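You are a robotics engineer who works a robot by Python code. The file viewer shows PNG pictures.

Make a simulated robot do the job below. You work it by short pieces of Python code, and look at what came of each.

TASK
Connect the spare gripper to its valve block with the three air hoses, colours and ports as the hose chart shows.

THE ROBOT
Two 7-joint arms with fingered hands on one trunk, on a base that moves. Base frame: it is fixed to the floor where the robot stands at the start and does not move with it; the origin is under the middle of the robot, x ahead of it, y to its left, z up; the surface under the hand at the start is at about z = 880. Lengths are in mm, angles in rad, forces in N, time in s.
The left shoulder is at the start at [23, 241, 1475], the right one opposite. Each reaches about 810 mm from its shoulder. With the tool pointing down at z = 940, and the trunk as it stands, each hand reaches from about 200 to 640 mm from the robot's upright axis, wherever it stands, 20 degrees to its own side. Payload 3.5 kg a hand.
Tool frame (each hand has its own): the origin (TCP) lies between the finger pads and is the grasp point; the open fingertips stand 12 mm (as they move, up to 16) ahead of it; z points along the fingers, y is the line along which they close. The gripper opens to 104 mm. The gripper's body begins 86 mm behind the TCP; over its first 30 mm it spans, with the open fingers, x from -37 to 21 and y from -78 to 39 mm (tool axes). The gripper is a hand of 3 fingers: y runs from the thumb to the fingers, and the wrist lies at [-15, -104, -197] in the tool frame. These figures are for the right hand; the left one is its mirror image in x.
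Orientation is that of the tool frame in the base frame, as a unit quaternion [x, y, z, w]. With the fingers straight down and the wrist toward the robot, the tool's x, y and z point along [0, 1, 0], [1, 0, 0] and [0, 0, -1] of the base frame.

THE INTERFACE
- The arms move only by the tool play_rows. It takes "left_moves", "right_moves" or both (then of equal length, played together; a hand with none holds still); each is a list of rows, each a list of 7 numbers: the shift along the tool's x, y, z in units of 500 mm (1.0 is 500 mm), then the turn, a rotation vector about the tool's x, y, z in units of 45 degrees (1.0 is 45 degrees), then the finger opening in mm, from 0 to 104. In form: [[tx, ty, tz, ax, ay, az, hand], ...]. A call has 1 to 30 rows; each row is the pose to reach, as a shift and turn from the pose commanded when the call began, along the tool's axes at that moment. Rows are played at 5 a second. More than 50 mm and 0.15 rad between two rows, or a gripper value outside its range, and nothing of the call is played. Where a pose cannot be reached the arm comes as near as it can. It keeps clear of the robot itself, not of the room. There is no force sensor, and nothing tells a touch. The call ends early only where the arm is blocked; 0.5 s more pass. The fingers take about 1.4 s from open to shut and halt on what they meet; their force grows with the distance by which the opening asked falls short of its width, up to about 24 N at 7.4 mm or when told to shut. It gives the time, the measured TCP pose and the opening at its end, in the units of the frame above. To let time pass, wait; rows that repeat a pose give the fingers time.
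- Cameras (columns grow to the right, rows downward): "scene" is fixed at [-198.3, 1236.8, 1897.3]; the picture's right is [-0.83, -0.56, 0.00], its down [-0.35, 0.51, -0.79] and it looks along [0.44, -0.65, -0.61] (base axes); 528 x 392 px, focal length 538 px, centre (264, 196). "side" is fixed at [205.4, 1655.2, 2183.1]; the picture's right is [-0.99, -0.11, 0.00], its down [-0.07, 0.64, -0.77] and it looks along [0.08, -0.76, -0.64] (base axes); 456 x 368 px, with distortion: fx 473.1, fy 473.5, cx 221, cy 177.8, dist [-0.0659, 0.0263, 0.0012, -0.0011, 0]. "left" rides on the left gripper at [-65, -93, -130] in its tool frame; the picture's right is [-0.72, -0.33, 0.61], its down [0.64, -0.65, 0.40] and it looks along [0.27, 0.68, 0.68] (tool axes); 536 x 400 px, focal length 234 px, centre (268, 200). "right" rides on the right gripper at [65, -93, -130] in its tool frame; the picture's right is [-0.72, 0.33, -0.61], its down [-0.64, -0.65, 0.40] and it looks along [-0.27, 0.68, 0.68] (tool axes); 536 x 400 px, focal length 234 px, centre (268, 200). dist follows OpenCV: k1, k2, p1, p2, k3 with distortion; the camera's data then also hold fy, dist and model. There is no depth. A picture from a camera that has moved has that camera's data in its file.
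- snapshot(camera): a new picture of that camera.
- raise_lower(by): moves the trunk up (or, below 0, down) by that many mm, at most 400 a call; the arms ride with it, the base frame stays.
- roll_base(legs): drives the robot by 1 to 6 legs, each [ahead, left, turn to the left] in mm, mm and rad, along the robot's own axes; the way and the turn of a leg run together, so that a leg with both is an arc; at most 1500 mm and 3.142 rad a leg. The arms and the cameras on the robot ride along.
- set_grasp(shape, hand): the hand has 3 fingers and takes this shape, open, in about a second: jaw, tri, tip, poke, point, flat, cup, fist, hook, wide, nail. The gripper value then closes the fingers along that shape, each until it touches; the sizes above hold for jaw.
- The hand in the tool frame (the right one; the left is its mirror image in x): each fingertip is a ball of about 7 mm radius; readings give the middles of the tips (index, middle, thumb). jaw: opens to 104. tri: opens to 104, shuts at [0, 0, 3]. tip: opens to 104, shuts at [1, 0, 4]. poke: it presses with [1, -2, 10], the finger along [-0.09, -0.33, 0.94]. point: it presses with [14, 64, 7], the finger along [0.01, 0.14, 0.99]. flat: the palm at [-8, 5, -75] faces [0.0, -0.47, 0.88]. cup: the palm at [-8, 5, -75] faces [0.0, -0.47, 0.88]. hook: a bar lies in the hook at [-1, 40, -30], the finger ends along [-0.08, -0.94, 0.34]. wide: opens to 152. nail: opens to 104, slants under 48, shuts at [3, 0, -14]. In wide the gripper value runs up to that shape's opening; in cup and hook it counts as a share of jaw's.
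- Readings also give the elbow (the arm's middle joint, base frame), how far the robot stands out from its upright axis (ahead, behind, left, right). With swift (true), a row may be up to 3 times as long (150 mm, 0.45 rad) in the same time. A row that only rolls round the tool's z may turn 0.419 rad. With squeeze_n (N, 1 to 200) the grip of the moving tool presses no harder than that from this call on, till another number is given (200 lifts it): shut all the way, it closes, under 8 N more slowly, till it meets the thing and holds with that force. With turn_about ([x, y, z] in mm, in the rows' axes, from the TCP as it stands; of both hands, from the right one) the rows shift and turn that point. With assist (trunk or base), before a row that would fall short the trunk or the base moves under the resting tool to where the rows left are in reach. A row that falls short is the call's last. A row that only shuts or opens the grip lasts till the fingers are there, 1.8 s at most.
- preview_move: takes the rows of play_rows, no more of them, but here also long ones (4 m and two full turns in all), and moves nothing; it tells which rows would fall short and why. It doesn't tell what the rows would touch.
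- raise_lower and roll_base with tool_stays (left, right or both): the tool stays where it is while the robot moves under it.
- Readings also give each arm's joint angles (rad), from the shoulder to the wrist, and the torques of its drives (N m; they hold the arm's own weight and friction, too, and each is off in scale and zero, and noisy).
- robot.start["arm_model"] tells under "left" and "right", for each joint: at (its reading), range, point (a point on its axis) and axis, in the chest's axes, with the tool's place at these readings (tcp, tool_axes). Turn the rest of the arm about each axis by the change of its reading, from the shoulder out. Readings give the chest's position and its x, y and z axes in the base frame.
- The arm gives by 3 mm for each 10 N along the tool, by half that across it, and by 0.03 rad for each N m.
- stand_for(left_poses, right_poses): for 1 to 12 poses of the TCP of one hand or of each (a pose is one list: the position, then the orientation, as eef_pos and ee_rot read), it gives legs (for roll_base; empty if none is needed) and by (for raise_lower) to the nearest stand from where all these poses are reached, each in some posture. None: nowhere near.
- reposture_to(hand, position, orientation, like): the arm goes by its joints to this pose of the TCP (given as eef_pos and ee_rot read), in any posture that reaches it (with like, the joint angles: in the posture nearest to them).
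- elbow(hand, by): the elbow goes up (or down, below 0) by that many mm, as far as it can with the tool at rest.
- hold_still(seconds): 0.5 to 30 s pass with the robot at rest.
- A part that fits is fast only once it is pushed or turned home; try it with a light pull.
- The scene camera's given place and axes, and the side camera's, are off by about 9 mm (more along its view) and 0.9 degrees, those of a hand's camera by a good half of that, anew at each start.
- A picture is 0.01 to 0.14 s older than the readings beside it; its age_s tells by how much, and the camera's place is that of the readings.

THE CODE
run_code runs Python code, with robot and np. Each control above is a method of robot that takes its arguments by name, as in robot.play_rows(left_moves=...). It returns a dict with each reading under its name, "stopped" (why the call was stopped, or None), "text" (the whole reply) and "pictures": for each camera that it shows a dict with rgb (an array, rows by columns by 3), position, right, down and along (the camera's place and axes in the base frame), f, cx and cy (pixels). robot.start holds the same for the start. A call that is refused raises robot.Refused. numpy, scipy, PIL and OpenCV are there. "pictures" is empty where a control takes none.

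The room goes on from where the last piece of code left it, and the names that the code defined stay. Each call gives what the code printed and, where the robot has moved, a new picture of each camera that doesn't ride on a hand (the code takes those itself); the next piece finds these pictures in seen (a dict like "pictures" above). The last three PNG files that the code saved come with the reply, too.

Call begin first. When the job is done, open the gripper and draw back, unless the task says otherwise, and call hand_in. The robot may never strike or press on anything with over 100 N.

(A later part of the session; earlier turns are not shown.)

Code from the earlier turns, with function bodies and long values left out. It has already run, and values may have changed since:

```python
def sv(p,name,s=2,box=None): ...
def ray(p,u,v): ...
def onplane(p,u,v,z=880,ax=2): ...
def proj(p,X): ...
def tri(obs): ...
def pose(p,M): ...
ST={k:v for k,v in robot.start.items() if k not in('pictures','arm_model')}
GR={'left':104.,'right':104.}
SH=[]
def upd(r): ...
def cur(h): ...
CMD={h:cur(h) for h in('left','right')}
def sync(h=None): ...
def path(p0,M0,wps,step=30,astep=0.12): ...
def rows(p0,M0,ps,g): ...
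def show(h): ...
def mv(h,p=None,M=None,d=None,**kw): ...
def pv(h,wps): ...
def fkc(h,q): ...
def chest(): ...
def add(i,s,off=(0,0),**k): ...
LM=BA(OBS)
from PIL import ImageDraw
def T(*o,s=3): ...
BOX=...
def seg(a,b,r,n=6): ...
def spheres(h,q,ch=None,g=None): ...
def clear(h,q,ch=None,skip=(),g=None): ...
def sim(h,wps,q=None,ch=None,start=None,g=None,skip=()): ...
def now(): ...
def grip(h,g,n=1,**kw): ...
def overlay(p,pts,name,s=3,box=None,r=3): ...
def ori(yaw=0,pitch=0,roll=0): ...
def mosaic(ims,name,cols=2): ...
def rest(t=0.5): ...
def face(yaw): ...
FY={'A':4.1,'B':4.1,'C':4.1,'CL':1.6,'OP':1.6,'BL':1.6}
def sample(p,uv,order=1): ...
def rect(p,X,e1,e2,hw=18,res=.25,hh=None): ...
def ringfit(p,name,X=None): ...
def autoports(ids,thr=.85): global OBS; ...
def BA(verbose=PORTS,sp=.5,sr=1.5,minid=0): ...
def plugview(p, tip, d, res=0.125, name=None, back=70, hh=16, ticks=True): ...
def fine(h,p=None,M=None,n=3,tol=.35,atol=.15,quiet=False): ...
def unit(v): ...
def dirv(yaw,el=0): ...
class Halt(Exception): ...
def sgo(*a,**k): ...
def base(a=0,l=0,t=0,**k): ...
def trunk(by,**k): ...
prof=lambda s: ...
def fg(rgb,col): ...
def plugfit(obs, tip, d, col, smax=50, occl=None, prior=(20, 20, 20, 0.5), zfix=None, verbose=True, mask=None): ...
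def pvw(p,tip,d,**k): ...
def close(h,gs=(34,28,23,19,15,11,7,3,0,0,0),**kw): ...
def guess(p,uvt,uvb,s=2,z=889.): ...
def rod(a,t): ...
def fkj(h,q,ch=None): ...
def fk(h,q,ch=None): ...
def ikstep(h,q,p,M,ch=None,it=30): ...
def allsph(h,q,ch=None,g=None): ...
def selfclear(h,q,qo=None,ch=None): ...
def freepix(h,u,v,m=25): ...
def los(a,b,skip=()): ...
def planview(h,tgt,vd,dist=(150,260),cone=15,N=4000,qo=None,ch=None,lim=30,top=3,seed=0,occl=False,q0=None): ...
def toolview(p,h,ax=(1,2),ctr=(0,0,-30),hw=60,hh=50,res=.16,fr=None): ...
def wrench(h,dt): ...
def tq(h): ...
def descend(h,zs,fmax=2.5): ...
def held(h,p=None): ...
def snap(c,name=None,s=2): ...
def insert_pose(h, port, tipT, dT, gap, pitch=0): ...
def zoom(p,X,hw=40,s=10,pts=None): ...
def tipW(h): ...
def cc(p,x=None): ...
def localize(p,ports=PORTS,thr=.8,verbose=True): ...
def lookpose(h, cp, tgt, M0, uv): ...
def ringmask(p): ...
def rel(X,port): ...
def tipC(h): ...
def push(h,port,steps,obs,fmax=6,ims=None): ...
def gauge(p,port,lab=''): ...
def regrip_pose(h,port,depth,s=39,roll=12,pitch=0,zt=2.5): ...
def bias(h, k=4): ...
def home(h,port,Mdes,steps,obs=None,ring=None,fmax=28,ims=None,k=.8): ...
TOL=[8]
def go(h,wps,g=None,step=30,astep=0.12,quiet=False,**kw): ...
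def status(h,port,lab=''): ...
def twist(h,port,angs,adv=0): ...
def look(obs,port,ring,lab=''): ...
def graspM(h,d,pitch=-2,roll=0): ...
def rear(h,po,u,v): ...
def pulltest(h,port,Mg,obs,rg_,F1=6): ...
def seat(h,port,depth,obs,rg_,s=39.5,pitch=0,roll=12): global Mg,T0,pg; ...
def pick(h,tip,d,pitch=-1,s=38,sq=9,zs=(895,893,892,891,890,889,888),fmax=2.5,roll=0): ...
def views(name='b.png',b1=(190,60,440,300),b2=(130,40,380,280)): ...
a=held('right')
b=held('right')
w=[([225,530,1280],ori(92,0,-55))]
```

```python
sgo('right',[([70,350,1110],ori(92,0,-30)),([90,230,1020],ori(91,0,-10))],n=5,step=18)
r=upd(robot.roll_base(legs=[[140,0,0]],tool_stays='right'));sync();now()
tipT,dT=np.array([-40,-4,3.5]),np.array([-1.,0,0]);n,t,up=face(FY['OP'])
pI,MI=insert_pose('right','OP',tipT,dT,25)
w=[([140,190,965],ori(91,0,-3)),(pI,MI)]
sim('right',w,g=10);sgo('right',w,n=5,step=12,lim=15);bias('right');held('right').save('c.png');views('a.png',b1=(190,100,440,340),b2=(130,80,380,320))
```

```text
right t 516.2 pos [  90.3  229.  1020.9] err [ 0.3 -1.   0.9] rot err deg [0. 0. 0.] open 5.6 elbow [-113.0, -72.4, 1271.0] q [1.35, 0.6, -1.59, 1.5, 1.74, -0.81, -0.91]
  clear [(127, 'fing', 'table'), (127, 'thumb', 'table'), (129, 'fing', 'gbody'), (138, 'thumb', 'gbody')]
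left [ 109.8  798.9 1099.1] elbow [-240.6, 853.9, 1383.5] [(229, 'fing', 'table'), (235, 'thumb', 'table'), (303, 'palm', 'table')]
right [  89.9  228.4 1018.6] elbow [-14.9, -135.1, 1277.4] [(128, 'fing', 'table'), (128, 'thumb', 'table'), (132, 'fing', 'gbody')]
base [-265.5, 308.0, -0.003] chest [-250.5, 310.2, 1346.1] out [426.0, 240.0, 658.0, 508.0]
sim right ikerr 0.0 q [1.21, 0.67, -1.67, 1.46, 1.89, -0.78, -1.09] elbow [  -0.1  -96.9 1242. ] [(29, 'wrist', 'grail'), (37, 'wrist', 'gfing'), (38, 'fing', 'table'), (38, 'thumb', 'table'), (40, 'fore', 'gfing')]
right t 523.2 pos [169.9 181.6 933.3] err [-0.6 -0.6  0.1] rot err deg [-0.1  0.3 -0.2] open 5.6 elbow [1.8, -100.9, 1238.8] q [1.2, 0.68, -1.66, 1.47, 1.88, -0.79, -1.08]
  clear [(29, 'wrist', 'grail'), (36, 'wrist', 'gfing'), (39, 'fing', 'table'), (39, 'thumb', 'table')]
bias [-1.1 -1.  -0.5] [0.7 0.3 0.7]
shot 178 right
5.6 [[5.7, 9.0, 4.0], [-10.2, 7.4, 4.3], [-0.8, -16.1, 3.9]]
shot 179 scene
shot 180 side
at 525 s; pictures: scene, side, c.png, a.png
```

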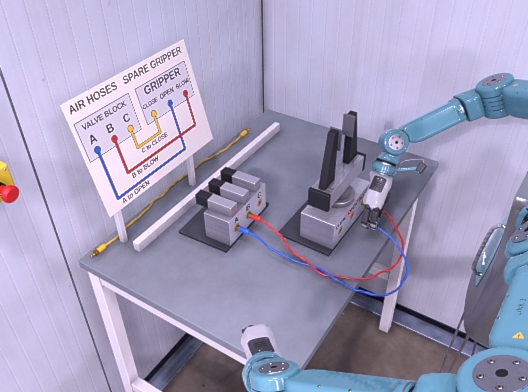

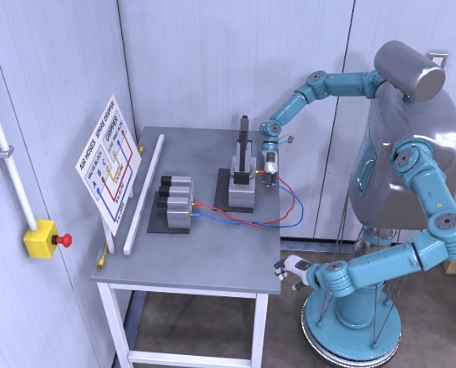

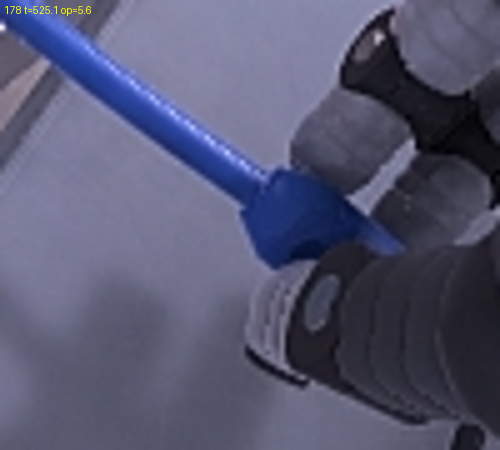

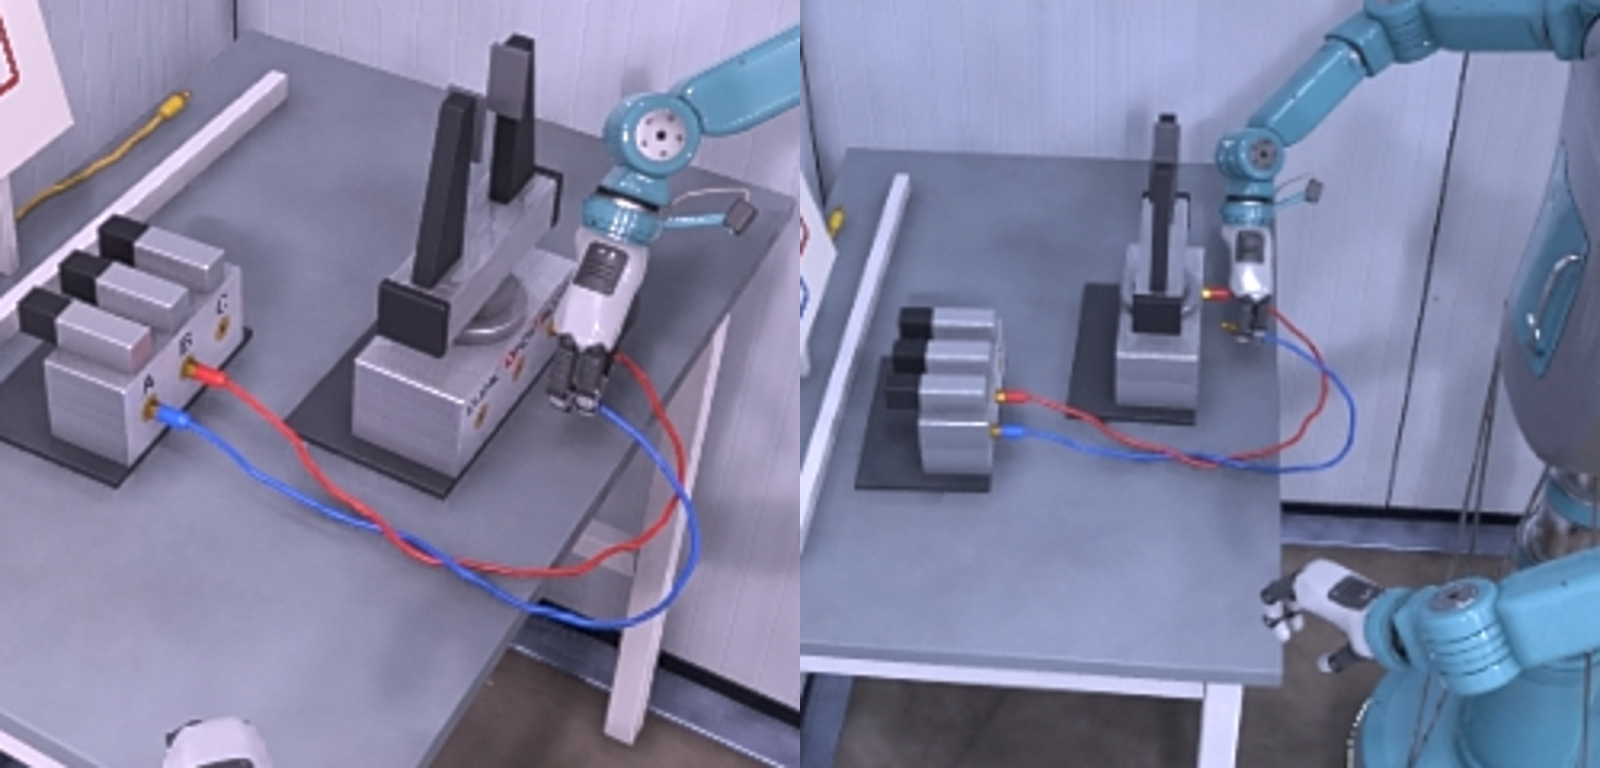

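```python
grip('left',0)
tg=LM['OP']-[20,0,0]
V1=lookpose('left',[190,455,1045],tg,ori(-50,-31,4),(455,70))
V2=lookpose('left',[175,335,1195],tg,ori(-15,15,0),(450,100));print(V1[0],V2[0])
w=[([240,600,1060],ori(-45,-20,0)),([290,460,1030],V1[1]),V1]
q=sim('left',w);sim('left',[([270,385,1030],V2[1]),V2],q=q,start=V1)
sgo('left',w,n=5);rest();p1=snap('left');localize(p1,('CL','OP'),thr=.65)
sgo('left',[([270,385,1030],V2[1]),V2],n=5);rest();p2=snap('left');localize(p2,('CL','OP'),thr=.65)
mosaic([zoom(p,tg,pts={'OP':LM['OP'],'t':tipC('right')[0]}) for p in(p1,p2)],'b.png')
```

```text
left opening 0.2 [[-5.5, 2.1, 4.1], [11.0, 2.7, 4.6], [0.2, -6.8, 2.6]]
[326.9 378.6 972.9] [ 238.4  379.9 1040.9]
sim left ikerr 0.0 q [0.89, 0.46, -1.08, 1.15, 1.73, -0.45, -0.97] elbow [  -9.6  661.4 1166.8] [(69, 'fing', 'gbody'), (75, 'fing', 'grail'), (75, 'thumb', 'table'), (81, 'fing', 'table'), (83, 'thumb', 'gbody')]
sim left ikerr 0.001 q [1.28, 0.39, -1.35, 1.48, 1.05, -1.37, 0.77] elbow [  46.9  638.3 1254.7] [(66, 'fing', 'grail'), (69, 'fing', 'gbody'), (78, 'palm', 'grail'), (80, 'thumb', 'table'), (84, 'thumb', 'gbody')]
left t 533.9 pos [327.3 378.2 974.2] err [ 0.4 -0.4  1.3] rot err deg [-0.  -0.   0.1] open 0.2 elbow [-7.8, 661.2, 1169.2] q [0.9, 0.46, -1.1, 1.14, 1.75, -0.44, -0.97]
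  clear [(67, 'fing', 'gbody'), (73, 'fing', 'grail'), (77, 'thumb', 'table'), (81, 'thumb', 'gbody')]
shot 181 left
181 [('CL', np.float64(0.94)), ('OP', np.float64(0.89))] fix [ 0.6  0.5  0.1 -1.3  1.8  2.3] res [-0.2 -0.1  0.6  0.5]
left t 538.3 pos [ 239.   378.8 1041.9] err [ 0.6 -1.1  1. ] rot err deg [-0.3 -0.2  0.3] open 0.2 elbow [47.5, 640.3, 1263.2] q [1.31, 0.39, -1.41, 1.48, 1.08, -1.34, 0.79]
  clear [(67, 'fing', 'grail'), (81, 'palm', 'grail'), (90, 'thumb', 'grail'), (92, 'fing', 'gbody')]
shot 182 left
182 [('CL', np.float64(0.82)), ('OP', np.float64(0.79))] fix [-0.1 -0.2  0.3  0.  -0.9 -0.3] res [ 0.1 -0.3 -0.1  0.3]
at 539 s; pictures: scene, side, b.png
```

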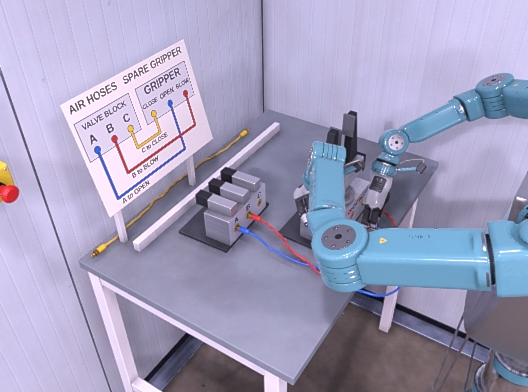

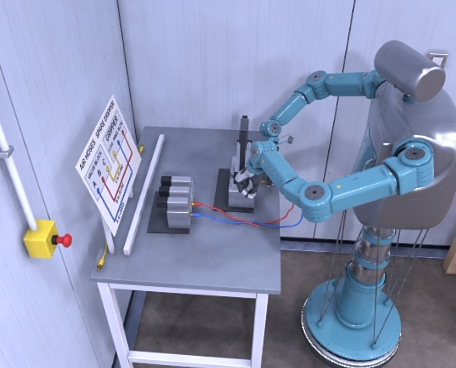

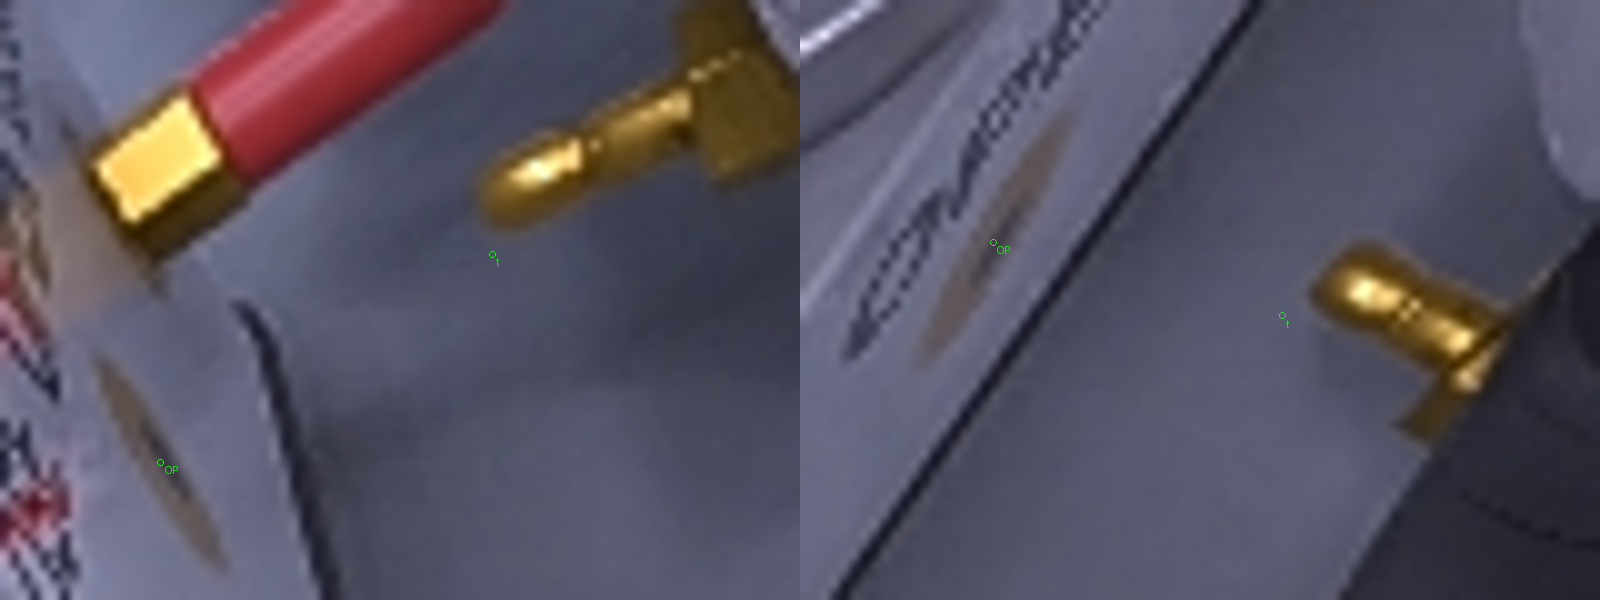

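```python
t0,d0=tipC('right')
tw,dw=plugfit([(p1,None),(p2,None)],t0+[-1,-2,3],unit(d0+[0,0,.15]),'blue',smax=21,occl=12,prior=(20,20,20,.2))
pc,Mc=CMD['right'];print('rel',rel(tw,'OP'),'tool',Mc.T@(tw-pc),(Mc.T@dw*53))
po=snap('right');rear('right',po,256,191)
mosaic([pvw(p,tw,dw) for p in(p1,p2,po)],'a.png');held('right',po).save('b.png')
```

```text
tip [209.0, 173.84, 931.73] dir [0.978, -0.172, 0.116] yaw -9.9 el 6.7 rms 0.068
rel [-26.7  -5.2   2.1] tool [-39.4  -8.2   0.9] [-51.6 -10.2  -6.2]
shot 183 right
rear [12.6 -1.5  8.6]
rear [11.8  0.  10.8]
rear [10.9  1.5 13. ]
6.4 [[5.7, 9.0, 4.0], [-10.2, 7.4, 4.3], [0.1, -17.6, 4.0]]
at 539 s; pictures: a.png, b.png
```

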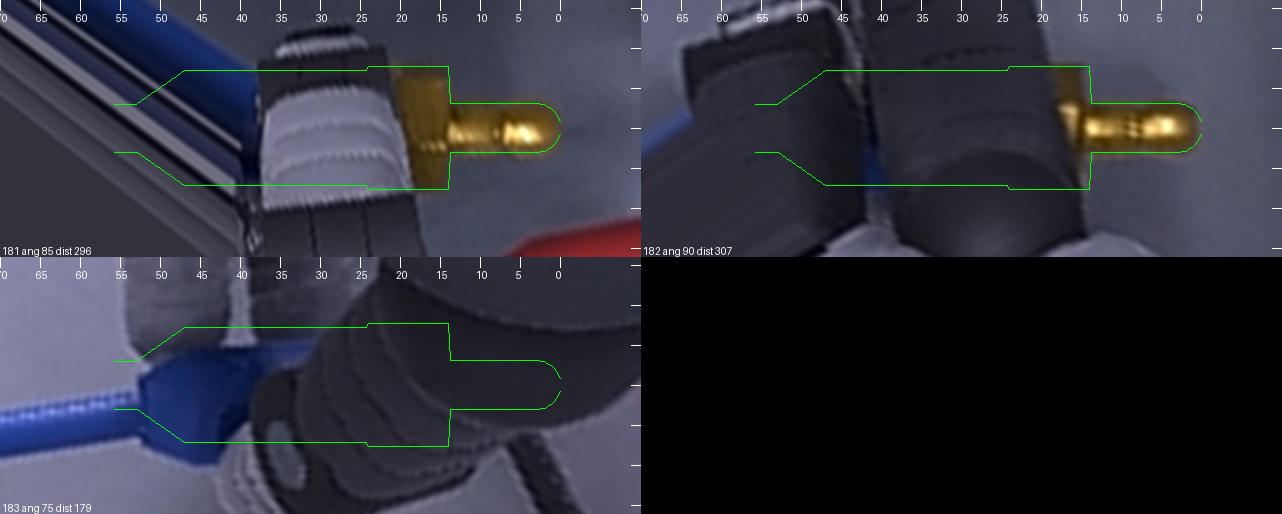

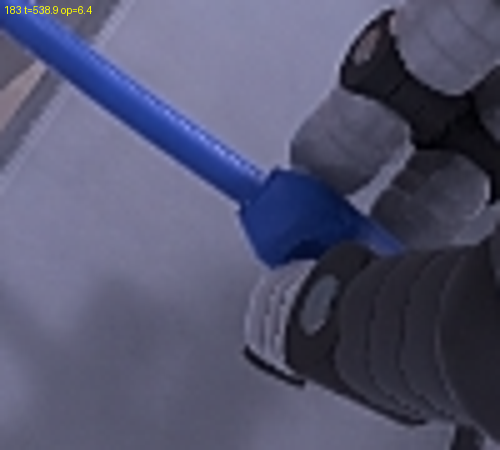

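```python
def boxov(p,names,s=2,sph=None,box=None):
    im=overlay(p,[],None,s=s,box=box);dr=ImageDraw.Draw(im);c=cc(p);off=np.array(box[:2] if box else (0,0))
    for nm in names:
        lo,hi=BOX[nm];C=np.array([[(lo,hi)[i][0],(lo,hi)[j][1],(lo,hi)[k][2]] for i in(0,1) for j in(0,1) for k in(0,1)],float)
        if ((C-c['position'])@c['along']).min()<10:continue
        U=(proj(c,C)-off)*s
        for a in range(8):
            for b in(1,2,4):
                if not a&b:dr.line([tuple(U[a]),tuple(U[a|b])],fill='lime')
    for X,r in sph or []:
        z=(X-c['position'])@c['along']
        if z>20:
            u,v=(proj(c,X)-off)*s;R_=r/z*c['f']*s;dr.ellipse([u-R_,v-R_,u+R_,v+R_],outline='red')
    return im
sp=spheres('right',ST['right_joint angles'],g=6)
mosaic([boxov(SH[33],['grail','gfing','gbody'],1.5),boxov(SH[40],['grail','gfing','gbody'],1.5)],'a.png')
boxov(SH[180],['grail','gfing','gbody'],8,sp['wrist']+sp['palm']+sp['cam'],(215,95,315,200)).save('b.png')
boxov(SH[182],['grail','gfing','gbody'],2).save('c.png')
```

```text
at 539 s; pictures: a.png, b.png, c.png
```

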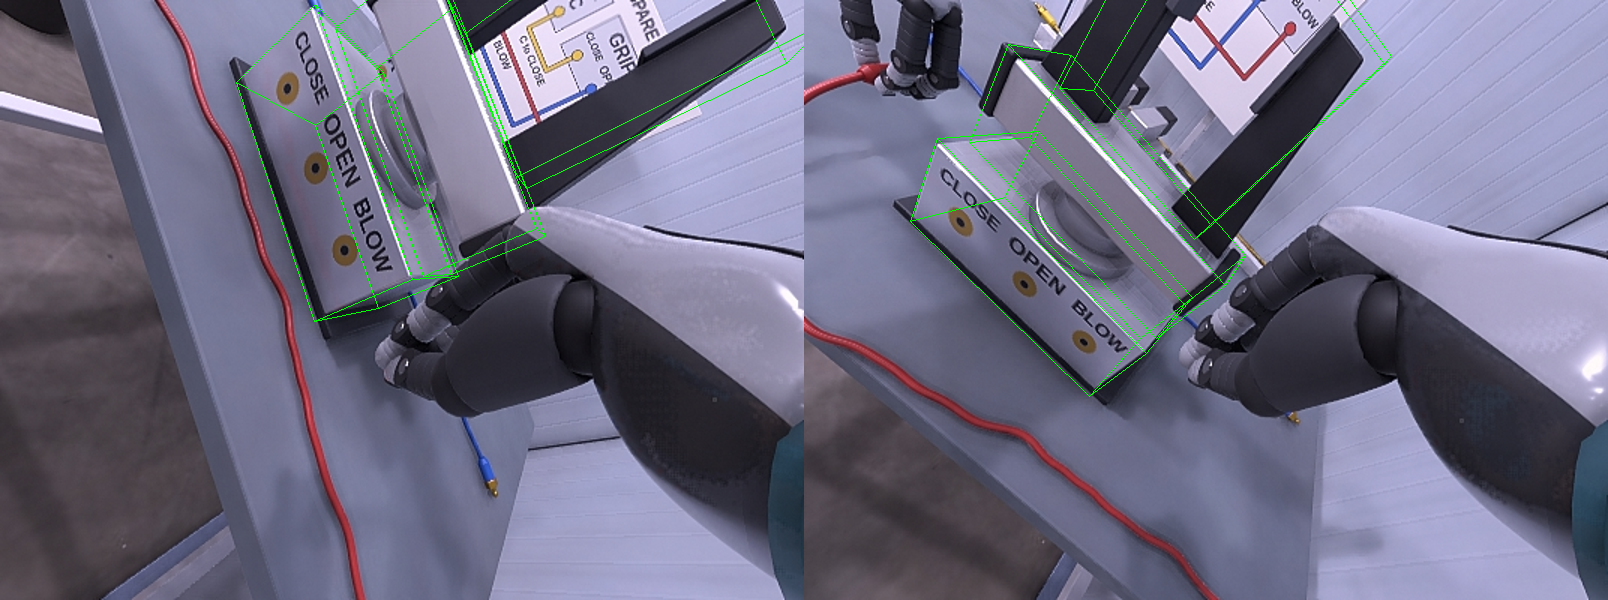

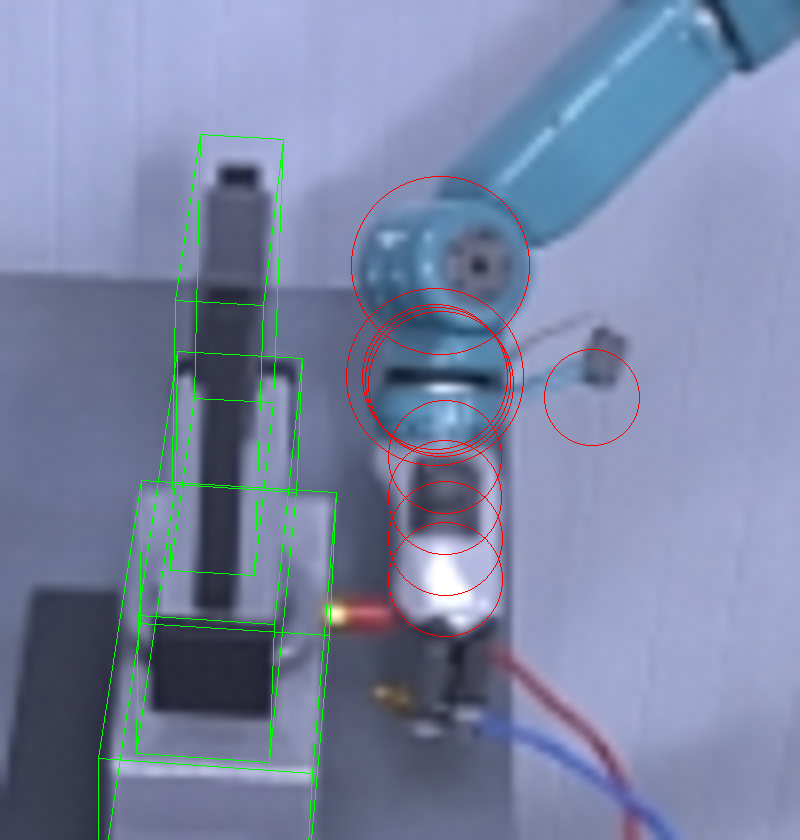

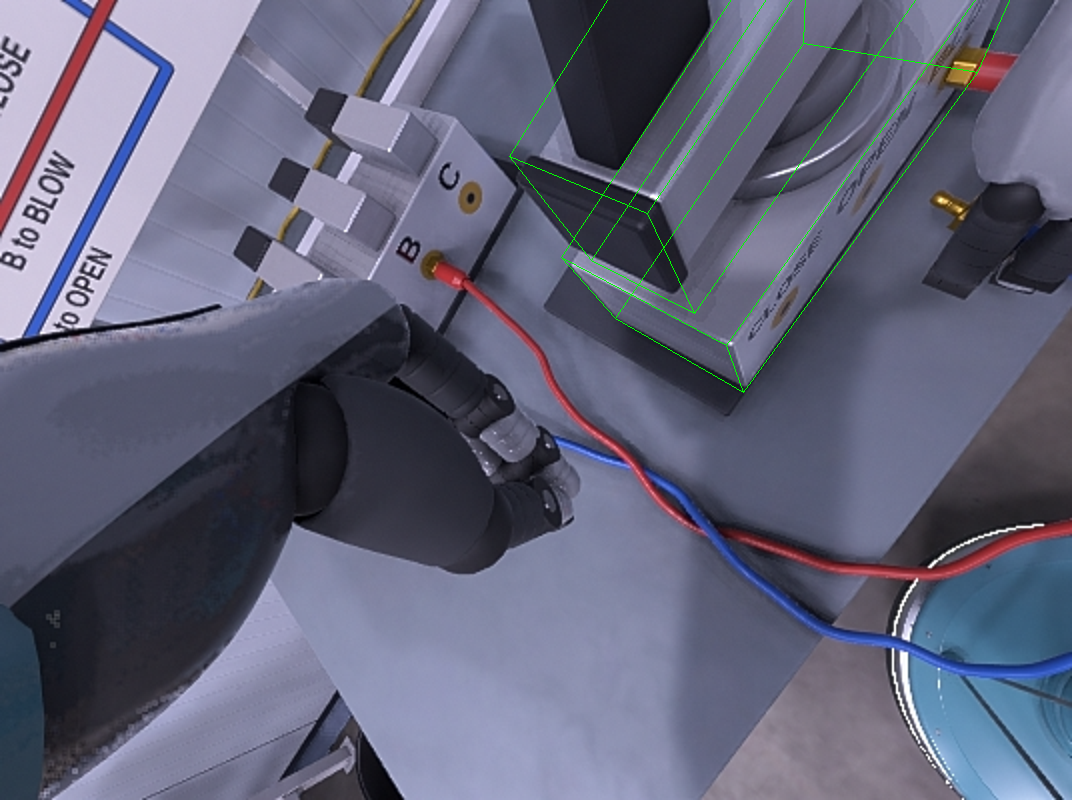

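```python
tipT=Mc.T@(tw-pc);dT=unit([-53,-1.2,.6]);dReal=unit([-52.4,-5.8,-6.1])
pI,MI=insert_pose('right','OP',tipT,dT,4)
sim('right',[insert_pose('right','OP',tipT,dT,-9)],g=10)
mv('right',pI,MI,step=6);rest()
p=snap('left');localize(p,('CL',),thr=.65)
t1,d1=plugfit([(p,None)],tipC('right')[0],MI@dReal,'blue',smax=10,prior=(3,3,3,.02),mask={p['id']:ringmask(p)});print(rel(t1,'OP'))
mosaic([zoom(p,LM['OP']-[10,0,0],pts={'OP':LM['OP'],'t':tipC('right')[0]}),pvw(p,LM['OP']-4*n,n),held('right')],'b.png',3)
```

```text
sim right ikerr 0.0 q [1.19, 0.58, -1.61, 1.27, 1.94, -0.86, -1.22] elbow [  13.9  -71.6 1233.3] [(-4, 'wrist', 'grail'), (3, 'wrist', 'gfing'), (7, 'fore', 'gfing'), (9, 'fing', 'gbody'), (14, 'palm', 'grail')]
right t 540.1 pos [192.5 186.3 930. ] err [ 0.6  0.2 -0.1] rot err deg [ 0.1  0.3 -0.3] open 6.4 elbow [7.3, -80.9, 1235.9] q [1.19, 0.61, -1.62, 1.33, 1.92, -0.84, -1.17]
shot 184 left
184 [('CL', np.float64(0.8))] fix [-0.3 -0.2  0.1  0.3 -0.7 -0.3] res [-0.1 -0.1]
tip [230.61, 179.66, 929.39] dir [0.99, -0.068, 0.127] yaw -3.9 el 7.3 rms 0.068
[-5.   0.1 -0.3]
shot 185 right
6.4 [[5.7, 9.0, 4.0], [-10.2, 7.4, 4.3], [0.1, -17.6, 4.0]]
at 541 s; pictures: scene, side
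```

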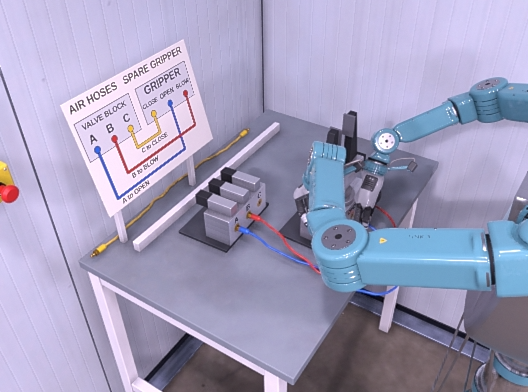

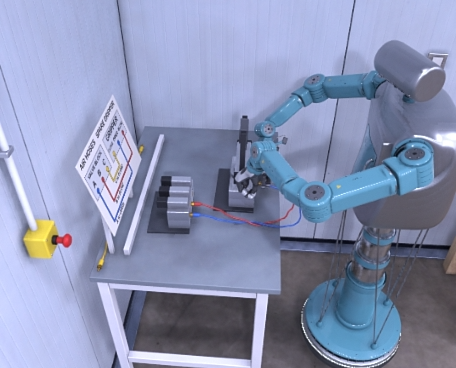

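```python
mv('right',d=.3*up+2.5*n,quiet=True);T0=tq('right');TOL[0]=30
push('right','OP',[2,2,2,1.5],None,fmax=4)
ims=[];look('left','OP',('CL',));ims.append(held('right'))
pin=np.array([0,-3.9,5.5])
def pinch(h):pc,Mc=CMD[h];return pc+Mc@pin
print('pinch',rel(pinch('right'),'OP'))
mosaic(ims,'a.png')
```

```text
cmd tip [0.5 0.  0.3] meas [0.7 1.3 0.9] F [ 0.3  1.  -0.9] op 6.3
cmd tip [2.5 0.  0.3] meas [ 2.6 -0.2  1.2] F [-0.1 -0.5 -0.5] op 6.3
cmd tip [4.5 0.  0.3] meas [4.4 0.2 0.7] F [-1.1  1.7 -4. ] op 6.4
shot 186 left
shot 187 right
6.4 [[5.7, 9.0, 4.0], [-10.2, 7.4, 4.3], [0.6, -15.8, 3.7]]
pinch [-34.9   3.5  -4.7]
at 544 s; pictures: scene, side, a.png
```

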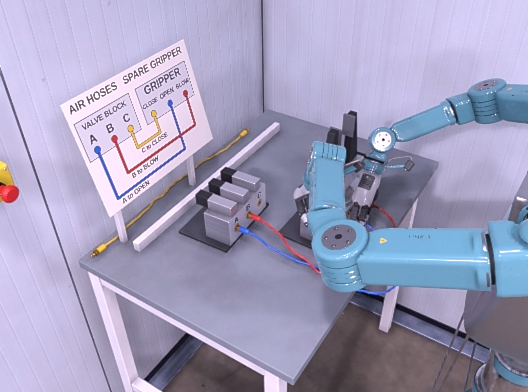

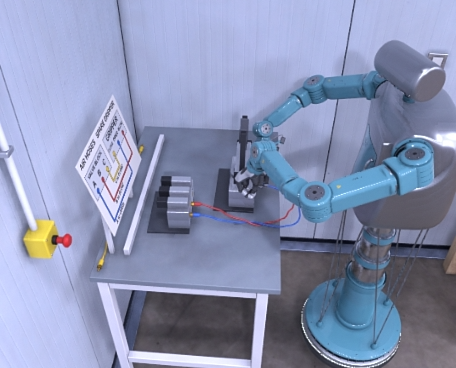

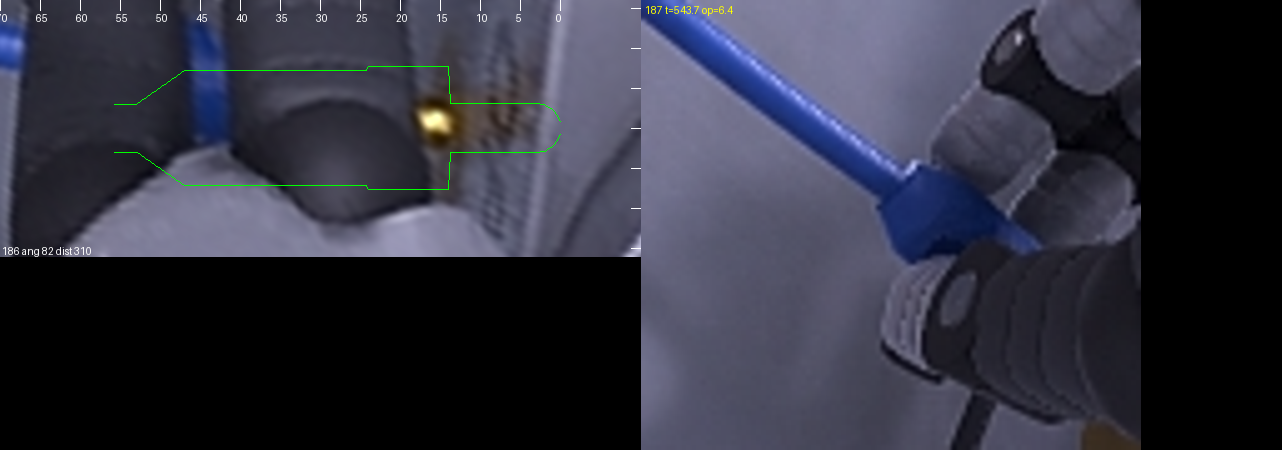

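```python
def move_pinch(h,dn,dt,du,lean=0):
    n,t,up=face(FY[PORT]);X=pinch(h)+dn*n+dt*t+du*up;M=rod(t,-np.radians(lean))@CMD[h][1]
    mv(h,X-M@pin,M,quiet=True);F=wrench(h,tq(h)-T0);pm,Mm=cur(h)
    print('pinch cmd',rel(X,PORT),'meas',rel(pm+Mm@pin,PORT),'F',np.array([F@n,F@t,F@up]),'op',ST[h+'_opening']);return F
PORT='OP';ims=[]
for k in range(3):
    F=move_pinch('right',1.5,-1.1,1.5,.7)
    if np.linalg.norm(F)>9:break
look('left','OP',('CL',));ims.append(held('right'));mosaic(ims,'a.png');print(CMD['right'][1][:,2])
```

```text
pinch cmd [-33.4   2.4  -3.2] meas [-35.    3.4  -4. ] F [-2.7  3.9 -3.5] op 6.4
pinch cmd [-31.9   1.3  -1.7] meas [-33.6   1.2  -1.1] F [-4.   3.5 -3.1] op 6.7
pinch cmd [-30.4   0.2  -0.2] meas [-33.    1.8   0.8] F [-5.5  1.9 -2.2] op 6.7
shot 188 left
shot 189 right
4.9 [[5.7, 9.0, 4.0], [-11.4, 7.6, 3.9], [1.1, -16.4, 4.1]]
[ 0.  0. -1.]
at 546 s; pictures: scene, side, a.png
```

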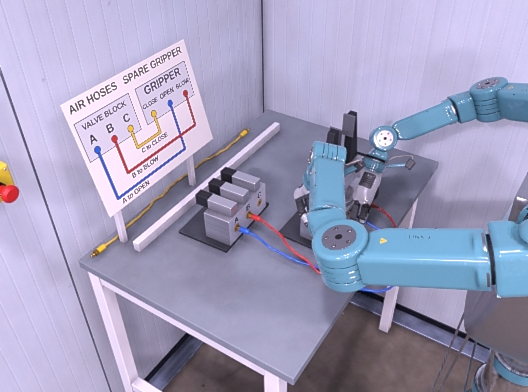

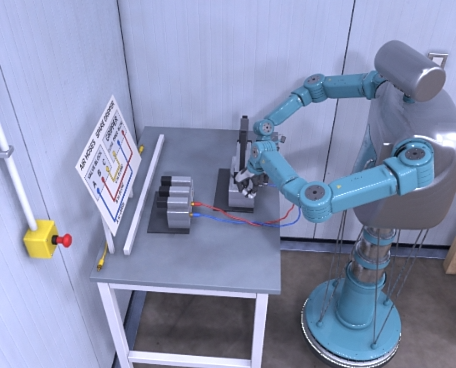

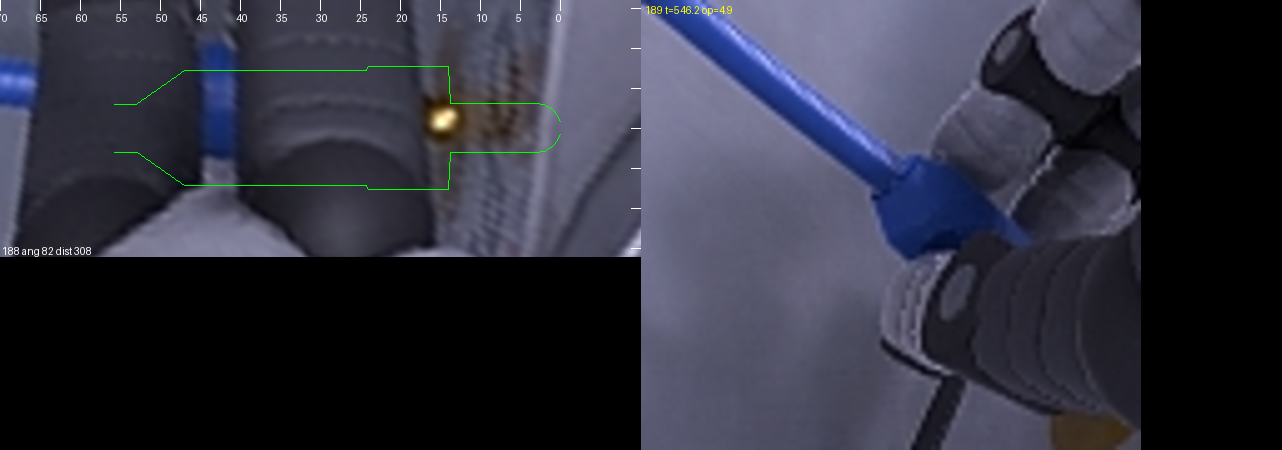

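```python
ims=[]
move_pinch('right',.5,-1.8,1.0);look('left','OP',('CL',))
twist('right','OP',[4,-4,0],adv=2.5);status('right','OP');look('left','OP',('CL',))
ims.append(held('right'));mosaic(ims,'a.png')
```

```text
pinch cmd [-29.9  -1.6   0.8] meas [-33.5  -0.7   0.6] F [-4.9  3.8 -3.9] op 5.2
shot 190 left
 cmd [-27.8   2.2   6.3] meas [-29.5   3.3   6.4] F [-6.5  1.2 -0.5] op 5.2 thumb [-1.0, -14.8, 3.7]
shot 191 left
shot 192 right
6.0 [[5.7, 9.0, 4.0], [-11.4, 7.6, 3.9], [-0.5, -15.5, 2.8]]
at 550 s; pictures: scene, side, a.png
```

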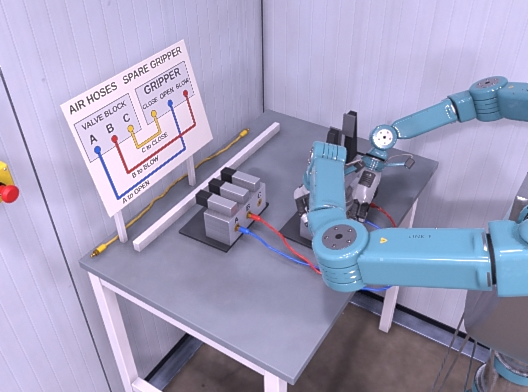

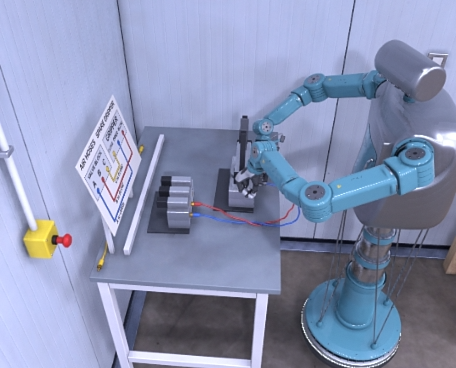

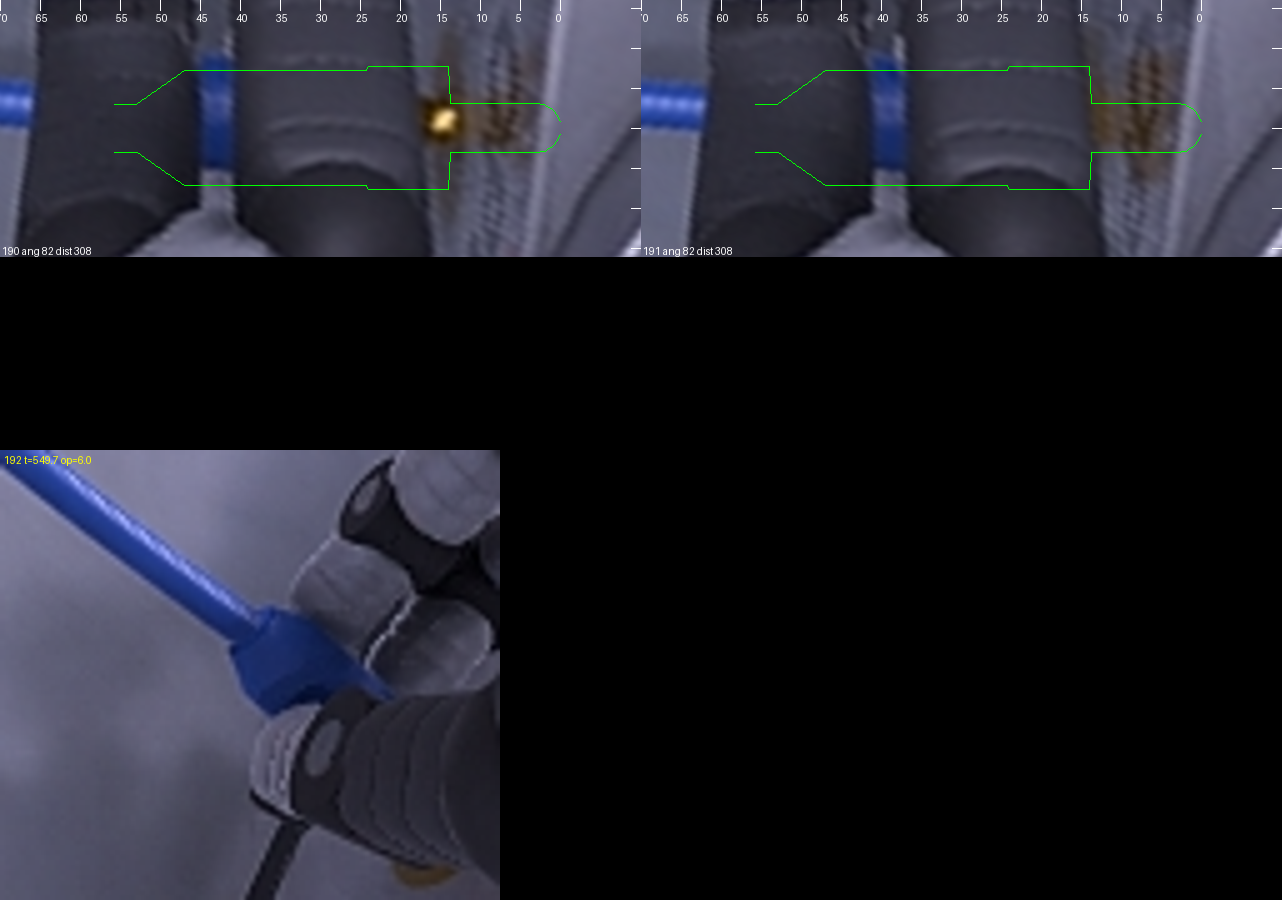

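```python
ims=[]
move_pinch('right',0,-.6,.3,.7)
twist('right','OP',[4,-4,0],adv=2);status('right','OP');look('left','OP',('CL',))
push('right','OP',[-2,-1],None)
for g in (12,16,20,24,28): upd(robot.play_rows(right_moves=[[0,0,0,0,0,0,g]]))
GR['right']=28.;rest();TOL[0]=8
pg,Mg=regrip_pose('right','OP',8.5,s=40)
mv('right',pg-12*n,Mg,step=5,astep=.05);bias('right')
look('left','OP',('CL',));ims.append(held('right'));mosaic(ims,'a.png')
```

```text
pinch cmd [-27.4  -2.2   1.1] meas [-29.1  -0.4   2.8] F [-4.6  3.5 -3.4] op 6.3
 cmd [-25.8   1.6   6.6] meas [-27.6   3.    7.9] F [-5.9  4.5 -1.7] op 5.4 thumb [0.1, -15.2, 2.9]
shot 193 left
cmd tip [11.7 -5.7  8. ] meas [11.5 -4.3  9.4] F [-1.9  3.9 -2.6] op 5.4
cmd tip [10.7 -5.7  8. ] meas [11.4 -4.3  9.4] F [-1.3  3.5 -2.4] op 5.4
right t 558.8 pos [191.4 180.7 933.8] err [-0.2  1.6  1.7] rot err deg [ 0.   0.4 -0.2] open 26.6 elbow [-9.8, -111.5, 1243.3] q [1.2, 0.72, -1.69, 1.55, 1.71, -0.6, -1.05]
bias [0.3 0.7 0.8] [0.3 0.5 0.3]
shot 194 left
shot 195 right
26.6 [[5.4, 21.4, 3.2], [-11.5, 21.6, 4.0], [0.0, -22.1, 2.7]]
at 562 s; pictures: scene, side, a.png
```

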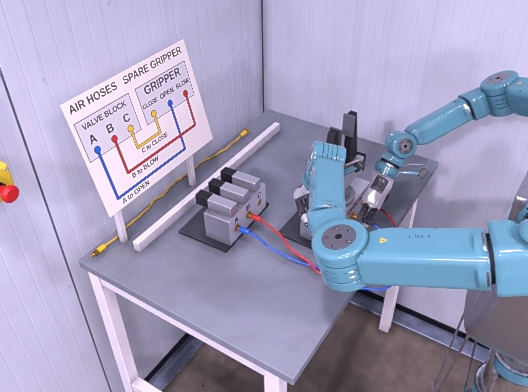

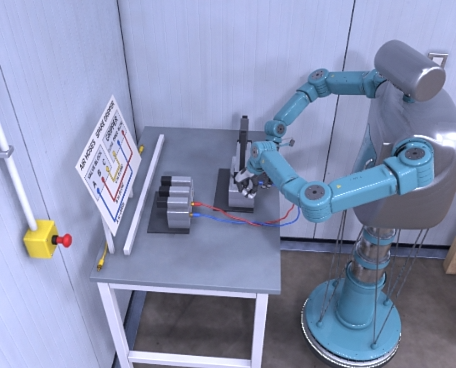

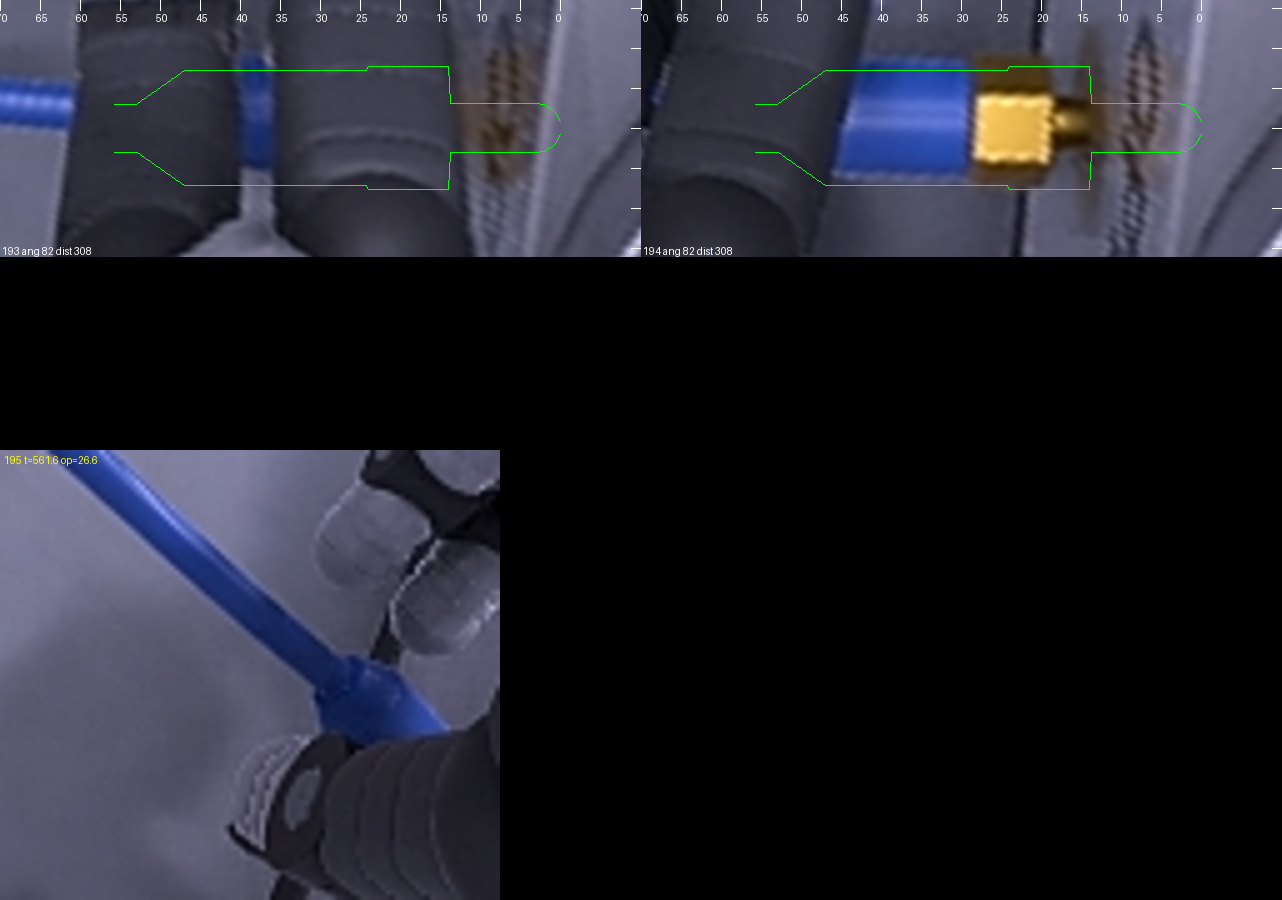

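```python
ims=[];seat('right','OP',9.3,'left',('CL',),s=40);mosaic(ims,'a.png');held('right').save('b.png')
```

```text
right t 562.6 pos [205.2 179.8 932.6] err [0.8 0.4 0.5] rot err deg [-0.   0.5 -0.1] open 26.6 elbow [-4.9, -101.2, 1240.7] q [1.19, 0.69, -1.66, 1.49, 1.75, -0.63, -1.11]
right opening 7.1 [[5.0, 9.7, 4.0], [-10.7, 11.4, 4.0], [-0.5, -13.0, 3.4]]
 cmd [-31.2   0.4   2.4] meas [-30.5   1.3   3.2] F [-0.7  0.3 -0.1] op 6.9 thumb [-0.5, -13.0, 3.4]
cmd [-28.2   0.4   2.4] meas [-31.2   0.6   3.2] rot [-0.  -0.2  0.2] F [-5.5 -0.1  2.3] op 6.9
cmd [-25.2   0.4   2.4] meas [-30.4   2.    2.1] rot [-0.2  0.2  0.3] F [-10.4  -1.    3.9] op 6.8
cmd [-23.2   0.4   2.4] meas [-30.1   2.2   1.9] rot [0.1 0.2 0. ] F [-11.7  -0.6   3.8] op 6.8
shot 196 left
 cmd [-21.2   0.4   2.4] meas [-27.6   2.2   2.8] F [-13.8   0.2   2.8] op 6.5 thumb [1.0, -13.0, 2.9]
shot 197 left
 cmd [-19.2   0.4   2.4] meas [-26.2   1.3   2.2] F [-15.7  -1.2   5.6] op 6.6 thumb [1.0, -13.0, 2.9]
shot 198 left
 cmd [-17.2   0.4   2.4] meas [-23.4   0.7   1.4] F [-14.6  -0.9   2.3] op 7.3 thumb [-0.5, -13.3, 3.0]
shot 199 left
shot 200 right
7.3 [[5.6, 9.7, 3.3], [-10.5, 11.0, 4.4], [-0.5, -13.3, 3.0]]
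at 577 s; pictures: scene, side, a.png, b.png
```

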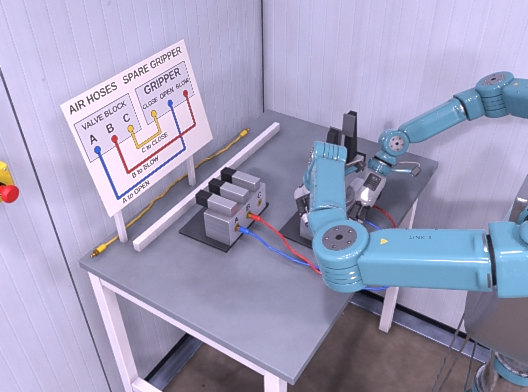

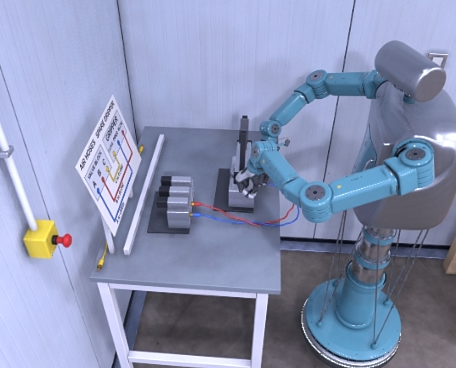

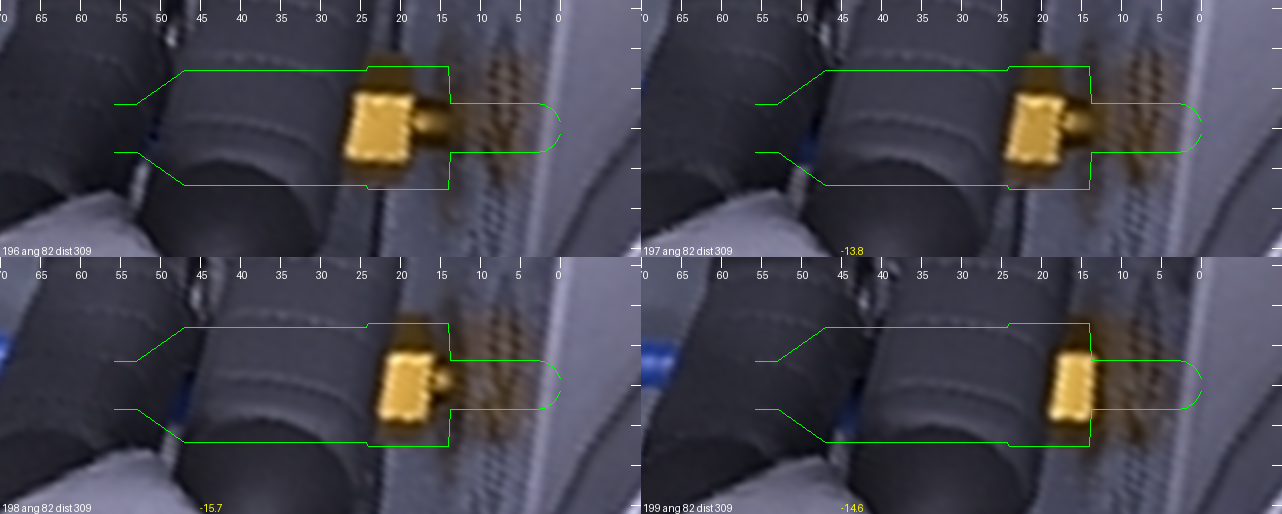

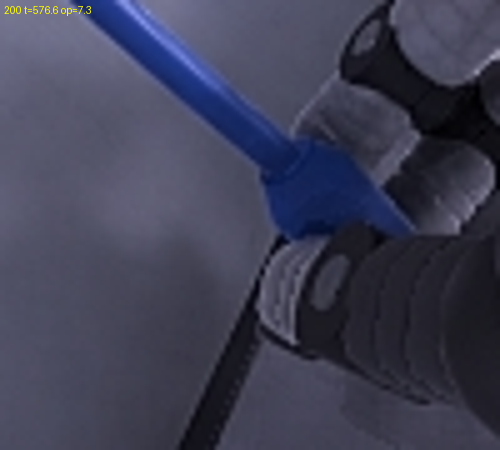

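```python
ims=[];twist('right','OP',[7,-7,0],adv=1);F=status('right','OP');look('left','OP',('CL',),'%.1f'%F)
pulltest('right','OP',Mg,'left',('CL',),F1=6)
grip('right',30,n=4);TOL[0]=8;mv('right',d=[-8,0,35],step=8)
sgo('right',[([150,120,1040],ori(70,-5,-10))],n=5,lim=12)
look('left','OP',('CL',),'released');p=SH[-1];mosaic(ims,'a.png');snap('left','b.png')
```

```text
cmd [-16.2   0.4   2.4] meas [-23.4   1.6   0.9] F [-16.   -0.8   2.2] op 7.3 thumb [-0.5, -13.3, 3.0]
shot 201 left
cmd [-19.2   0.4   2.4] meas [-23.6   1.6   1.1] rot [ 0.2 -0.1 -0.1] F [-11.5  -1.4   0.8] op 7.3
cmd [-22.2   0.4   2.4] meas [-24.2   0.8   2.4] rot [ 0.2 -0.2 -0.1] F [-5.9 -1.1 -0.6] op 7.3
cmd [-25.2   0.4   2.4] meas [-24.7   0.6   2.6] rot [-0.3 -0.5 -0.2] F [-3.1 -0.8  1.8] op 7.4
cmd [-27.2   0.4   2.4] meas [-23.9   0.6   2.4] rot [ 0.2 -0.3 -0.2] F [ 3.6  0.8 -1.4] op 6.9
cmd [-29.2   0.4   2.4] meas [-24.4   0.1   2.7] rot [-0.2 -0.1 -0. ] F [ 4.4 -1.3 -0.4] op 6.8
cmd [-31.2   0.4   2.4] meas [-26.   -0.5   2.5] rot [-0.2 -0.3 -0.1] F [ 9.5 -0.1 -1.8] op 6.7
shot 202 left
no ring
 cmd [-31.2   0.4   2.4] meas [-25.    0.9   3.9] F [ 8.1  0.3 -1.6] op 5.6 thumb [-0.2, -13.5, 3.2]
shot 203 left
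no ring
right opening 28.0 [[6.3, 21.3, 4.0], [-10.9, 21.6, 4.7], [-0.9, -23.0, 3.7]]
right t 589.2 pos [197.5 179.4 966.4] err [ 1.1  0.  -0.7] rot err deg [-0.2 -0.  -0.2] open 28.0 elbow [-3.5, -114.0, 1271.1] q [1.32, 0.74, -1.77, 1.61, 1.76, -0.61, -1.02]
right t 590.7 pos [ 150.8  120.3 1042. ] err [0.8 0.3 2. ] rot err deg [-0.1 -0.2 -0.3] open 28.0 elbow [-78.8, -190.2, 1316.2] q [1.49, 1.13, -1.83, 2.08, 1.36, -0.52, -0.3]
  clear [(79, 'fing', 'grail'), (85, 'fing', 'gbody'), (92, 'fing', 'gfing'), (99, 'upper', 'wallR')]
shot 204 left
shot 205 left
at 591 s; pictures: scene, side, a.png, b.png
```

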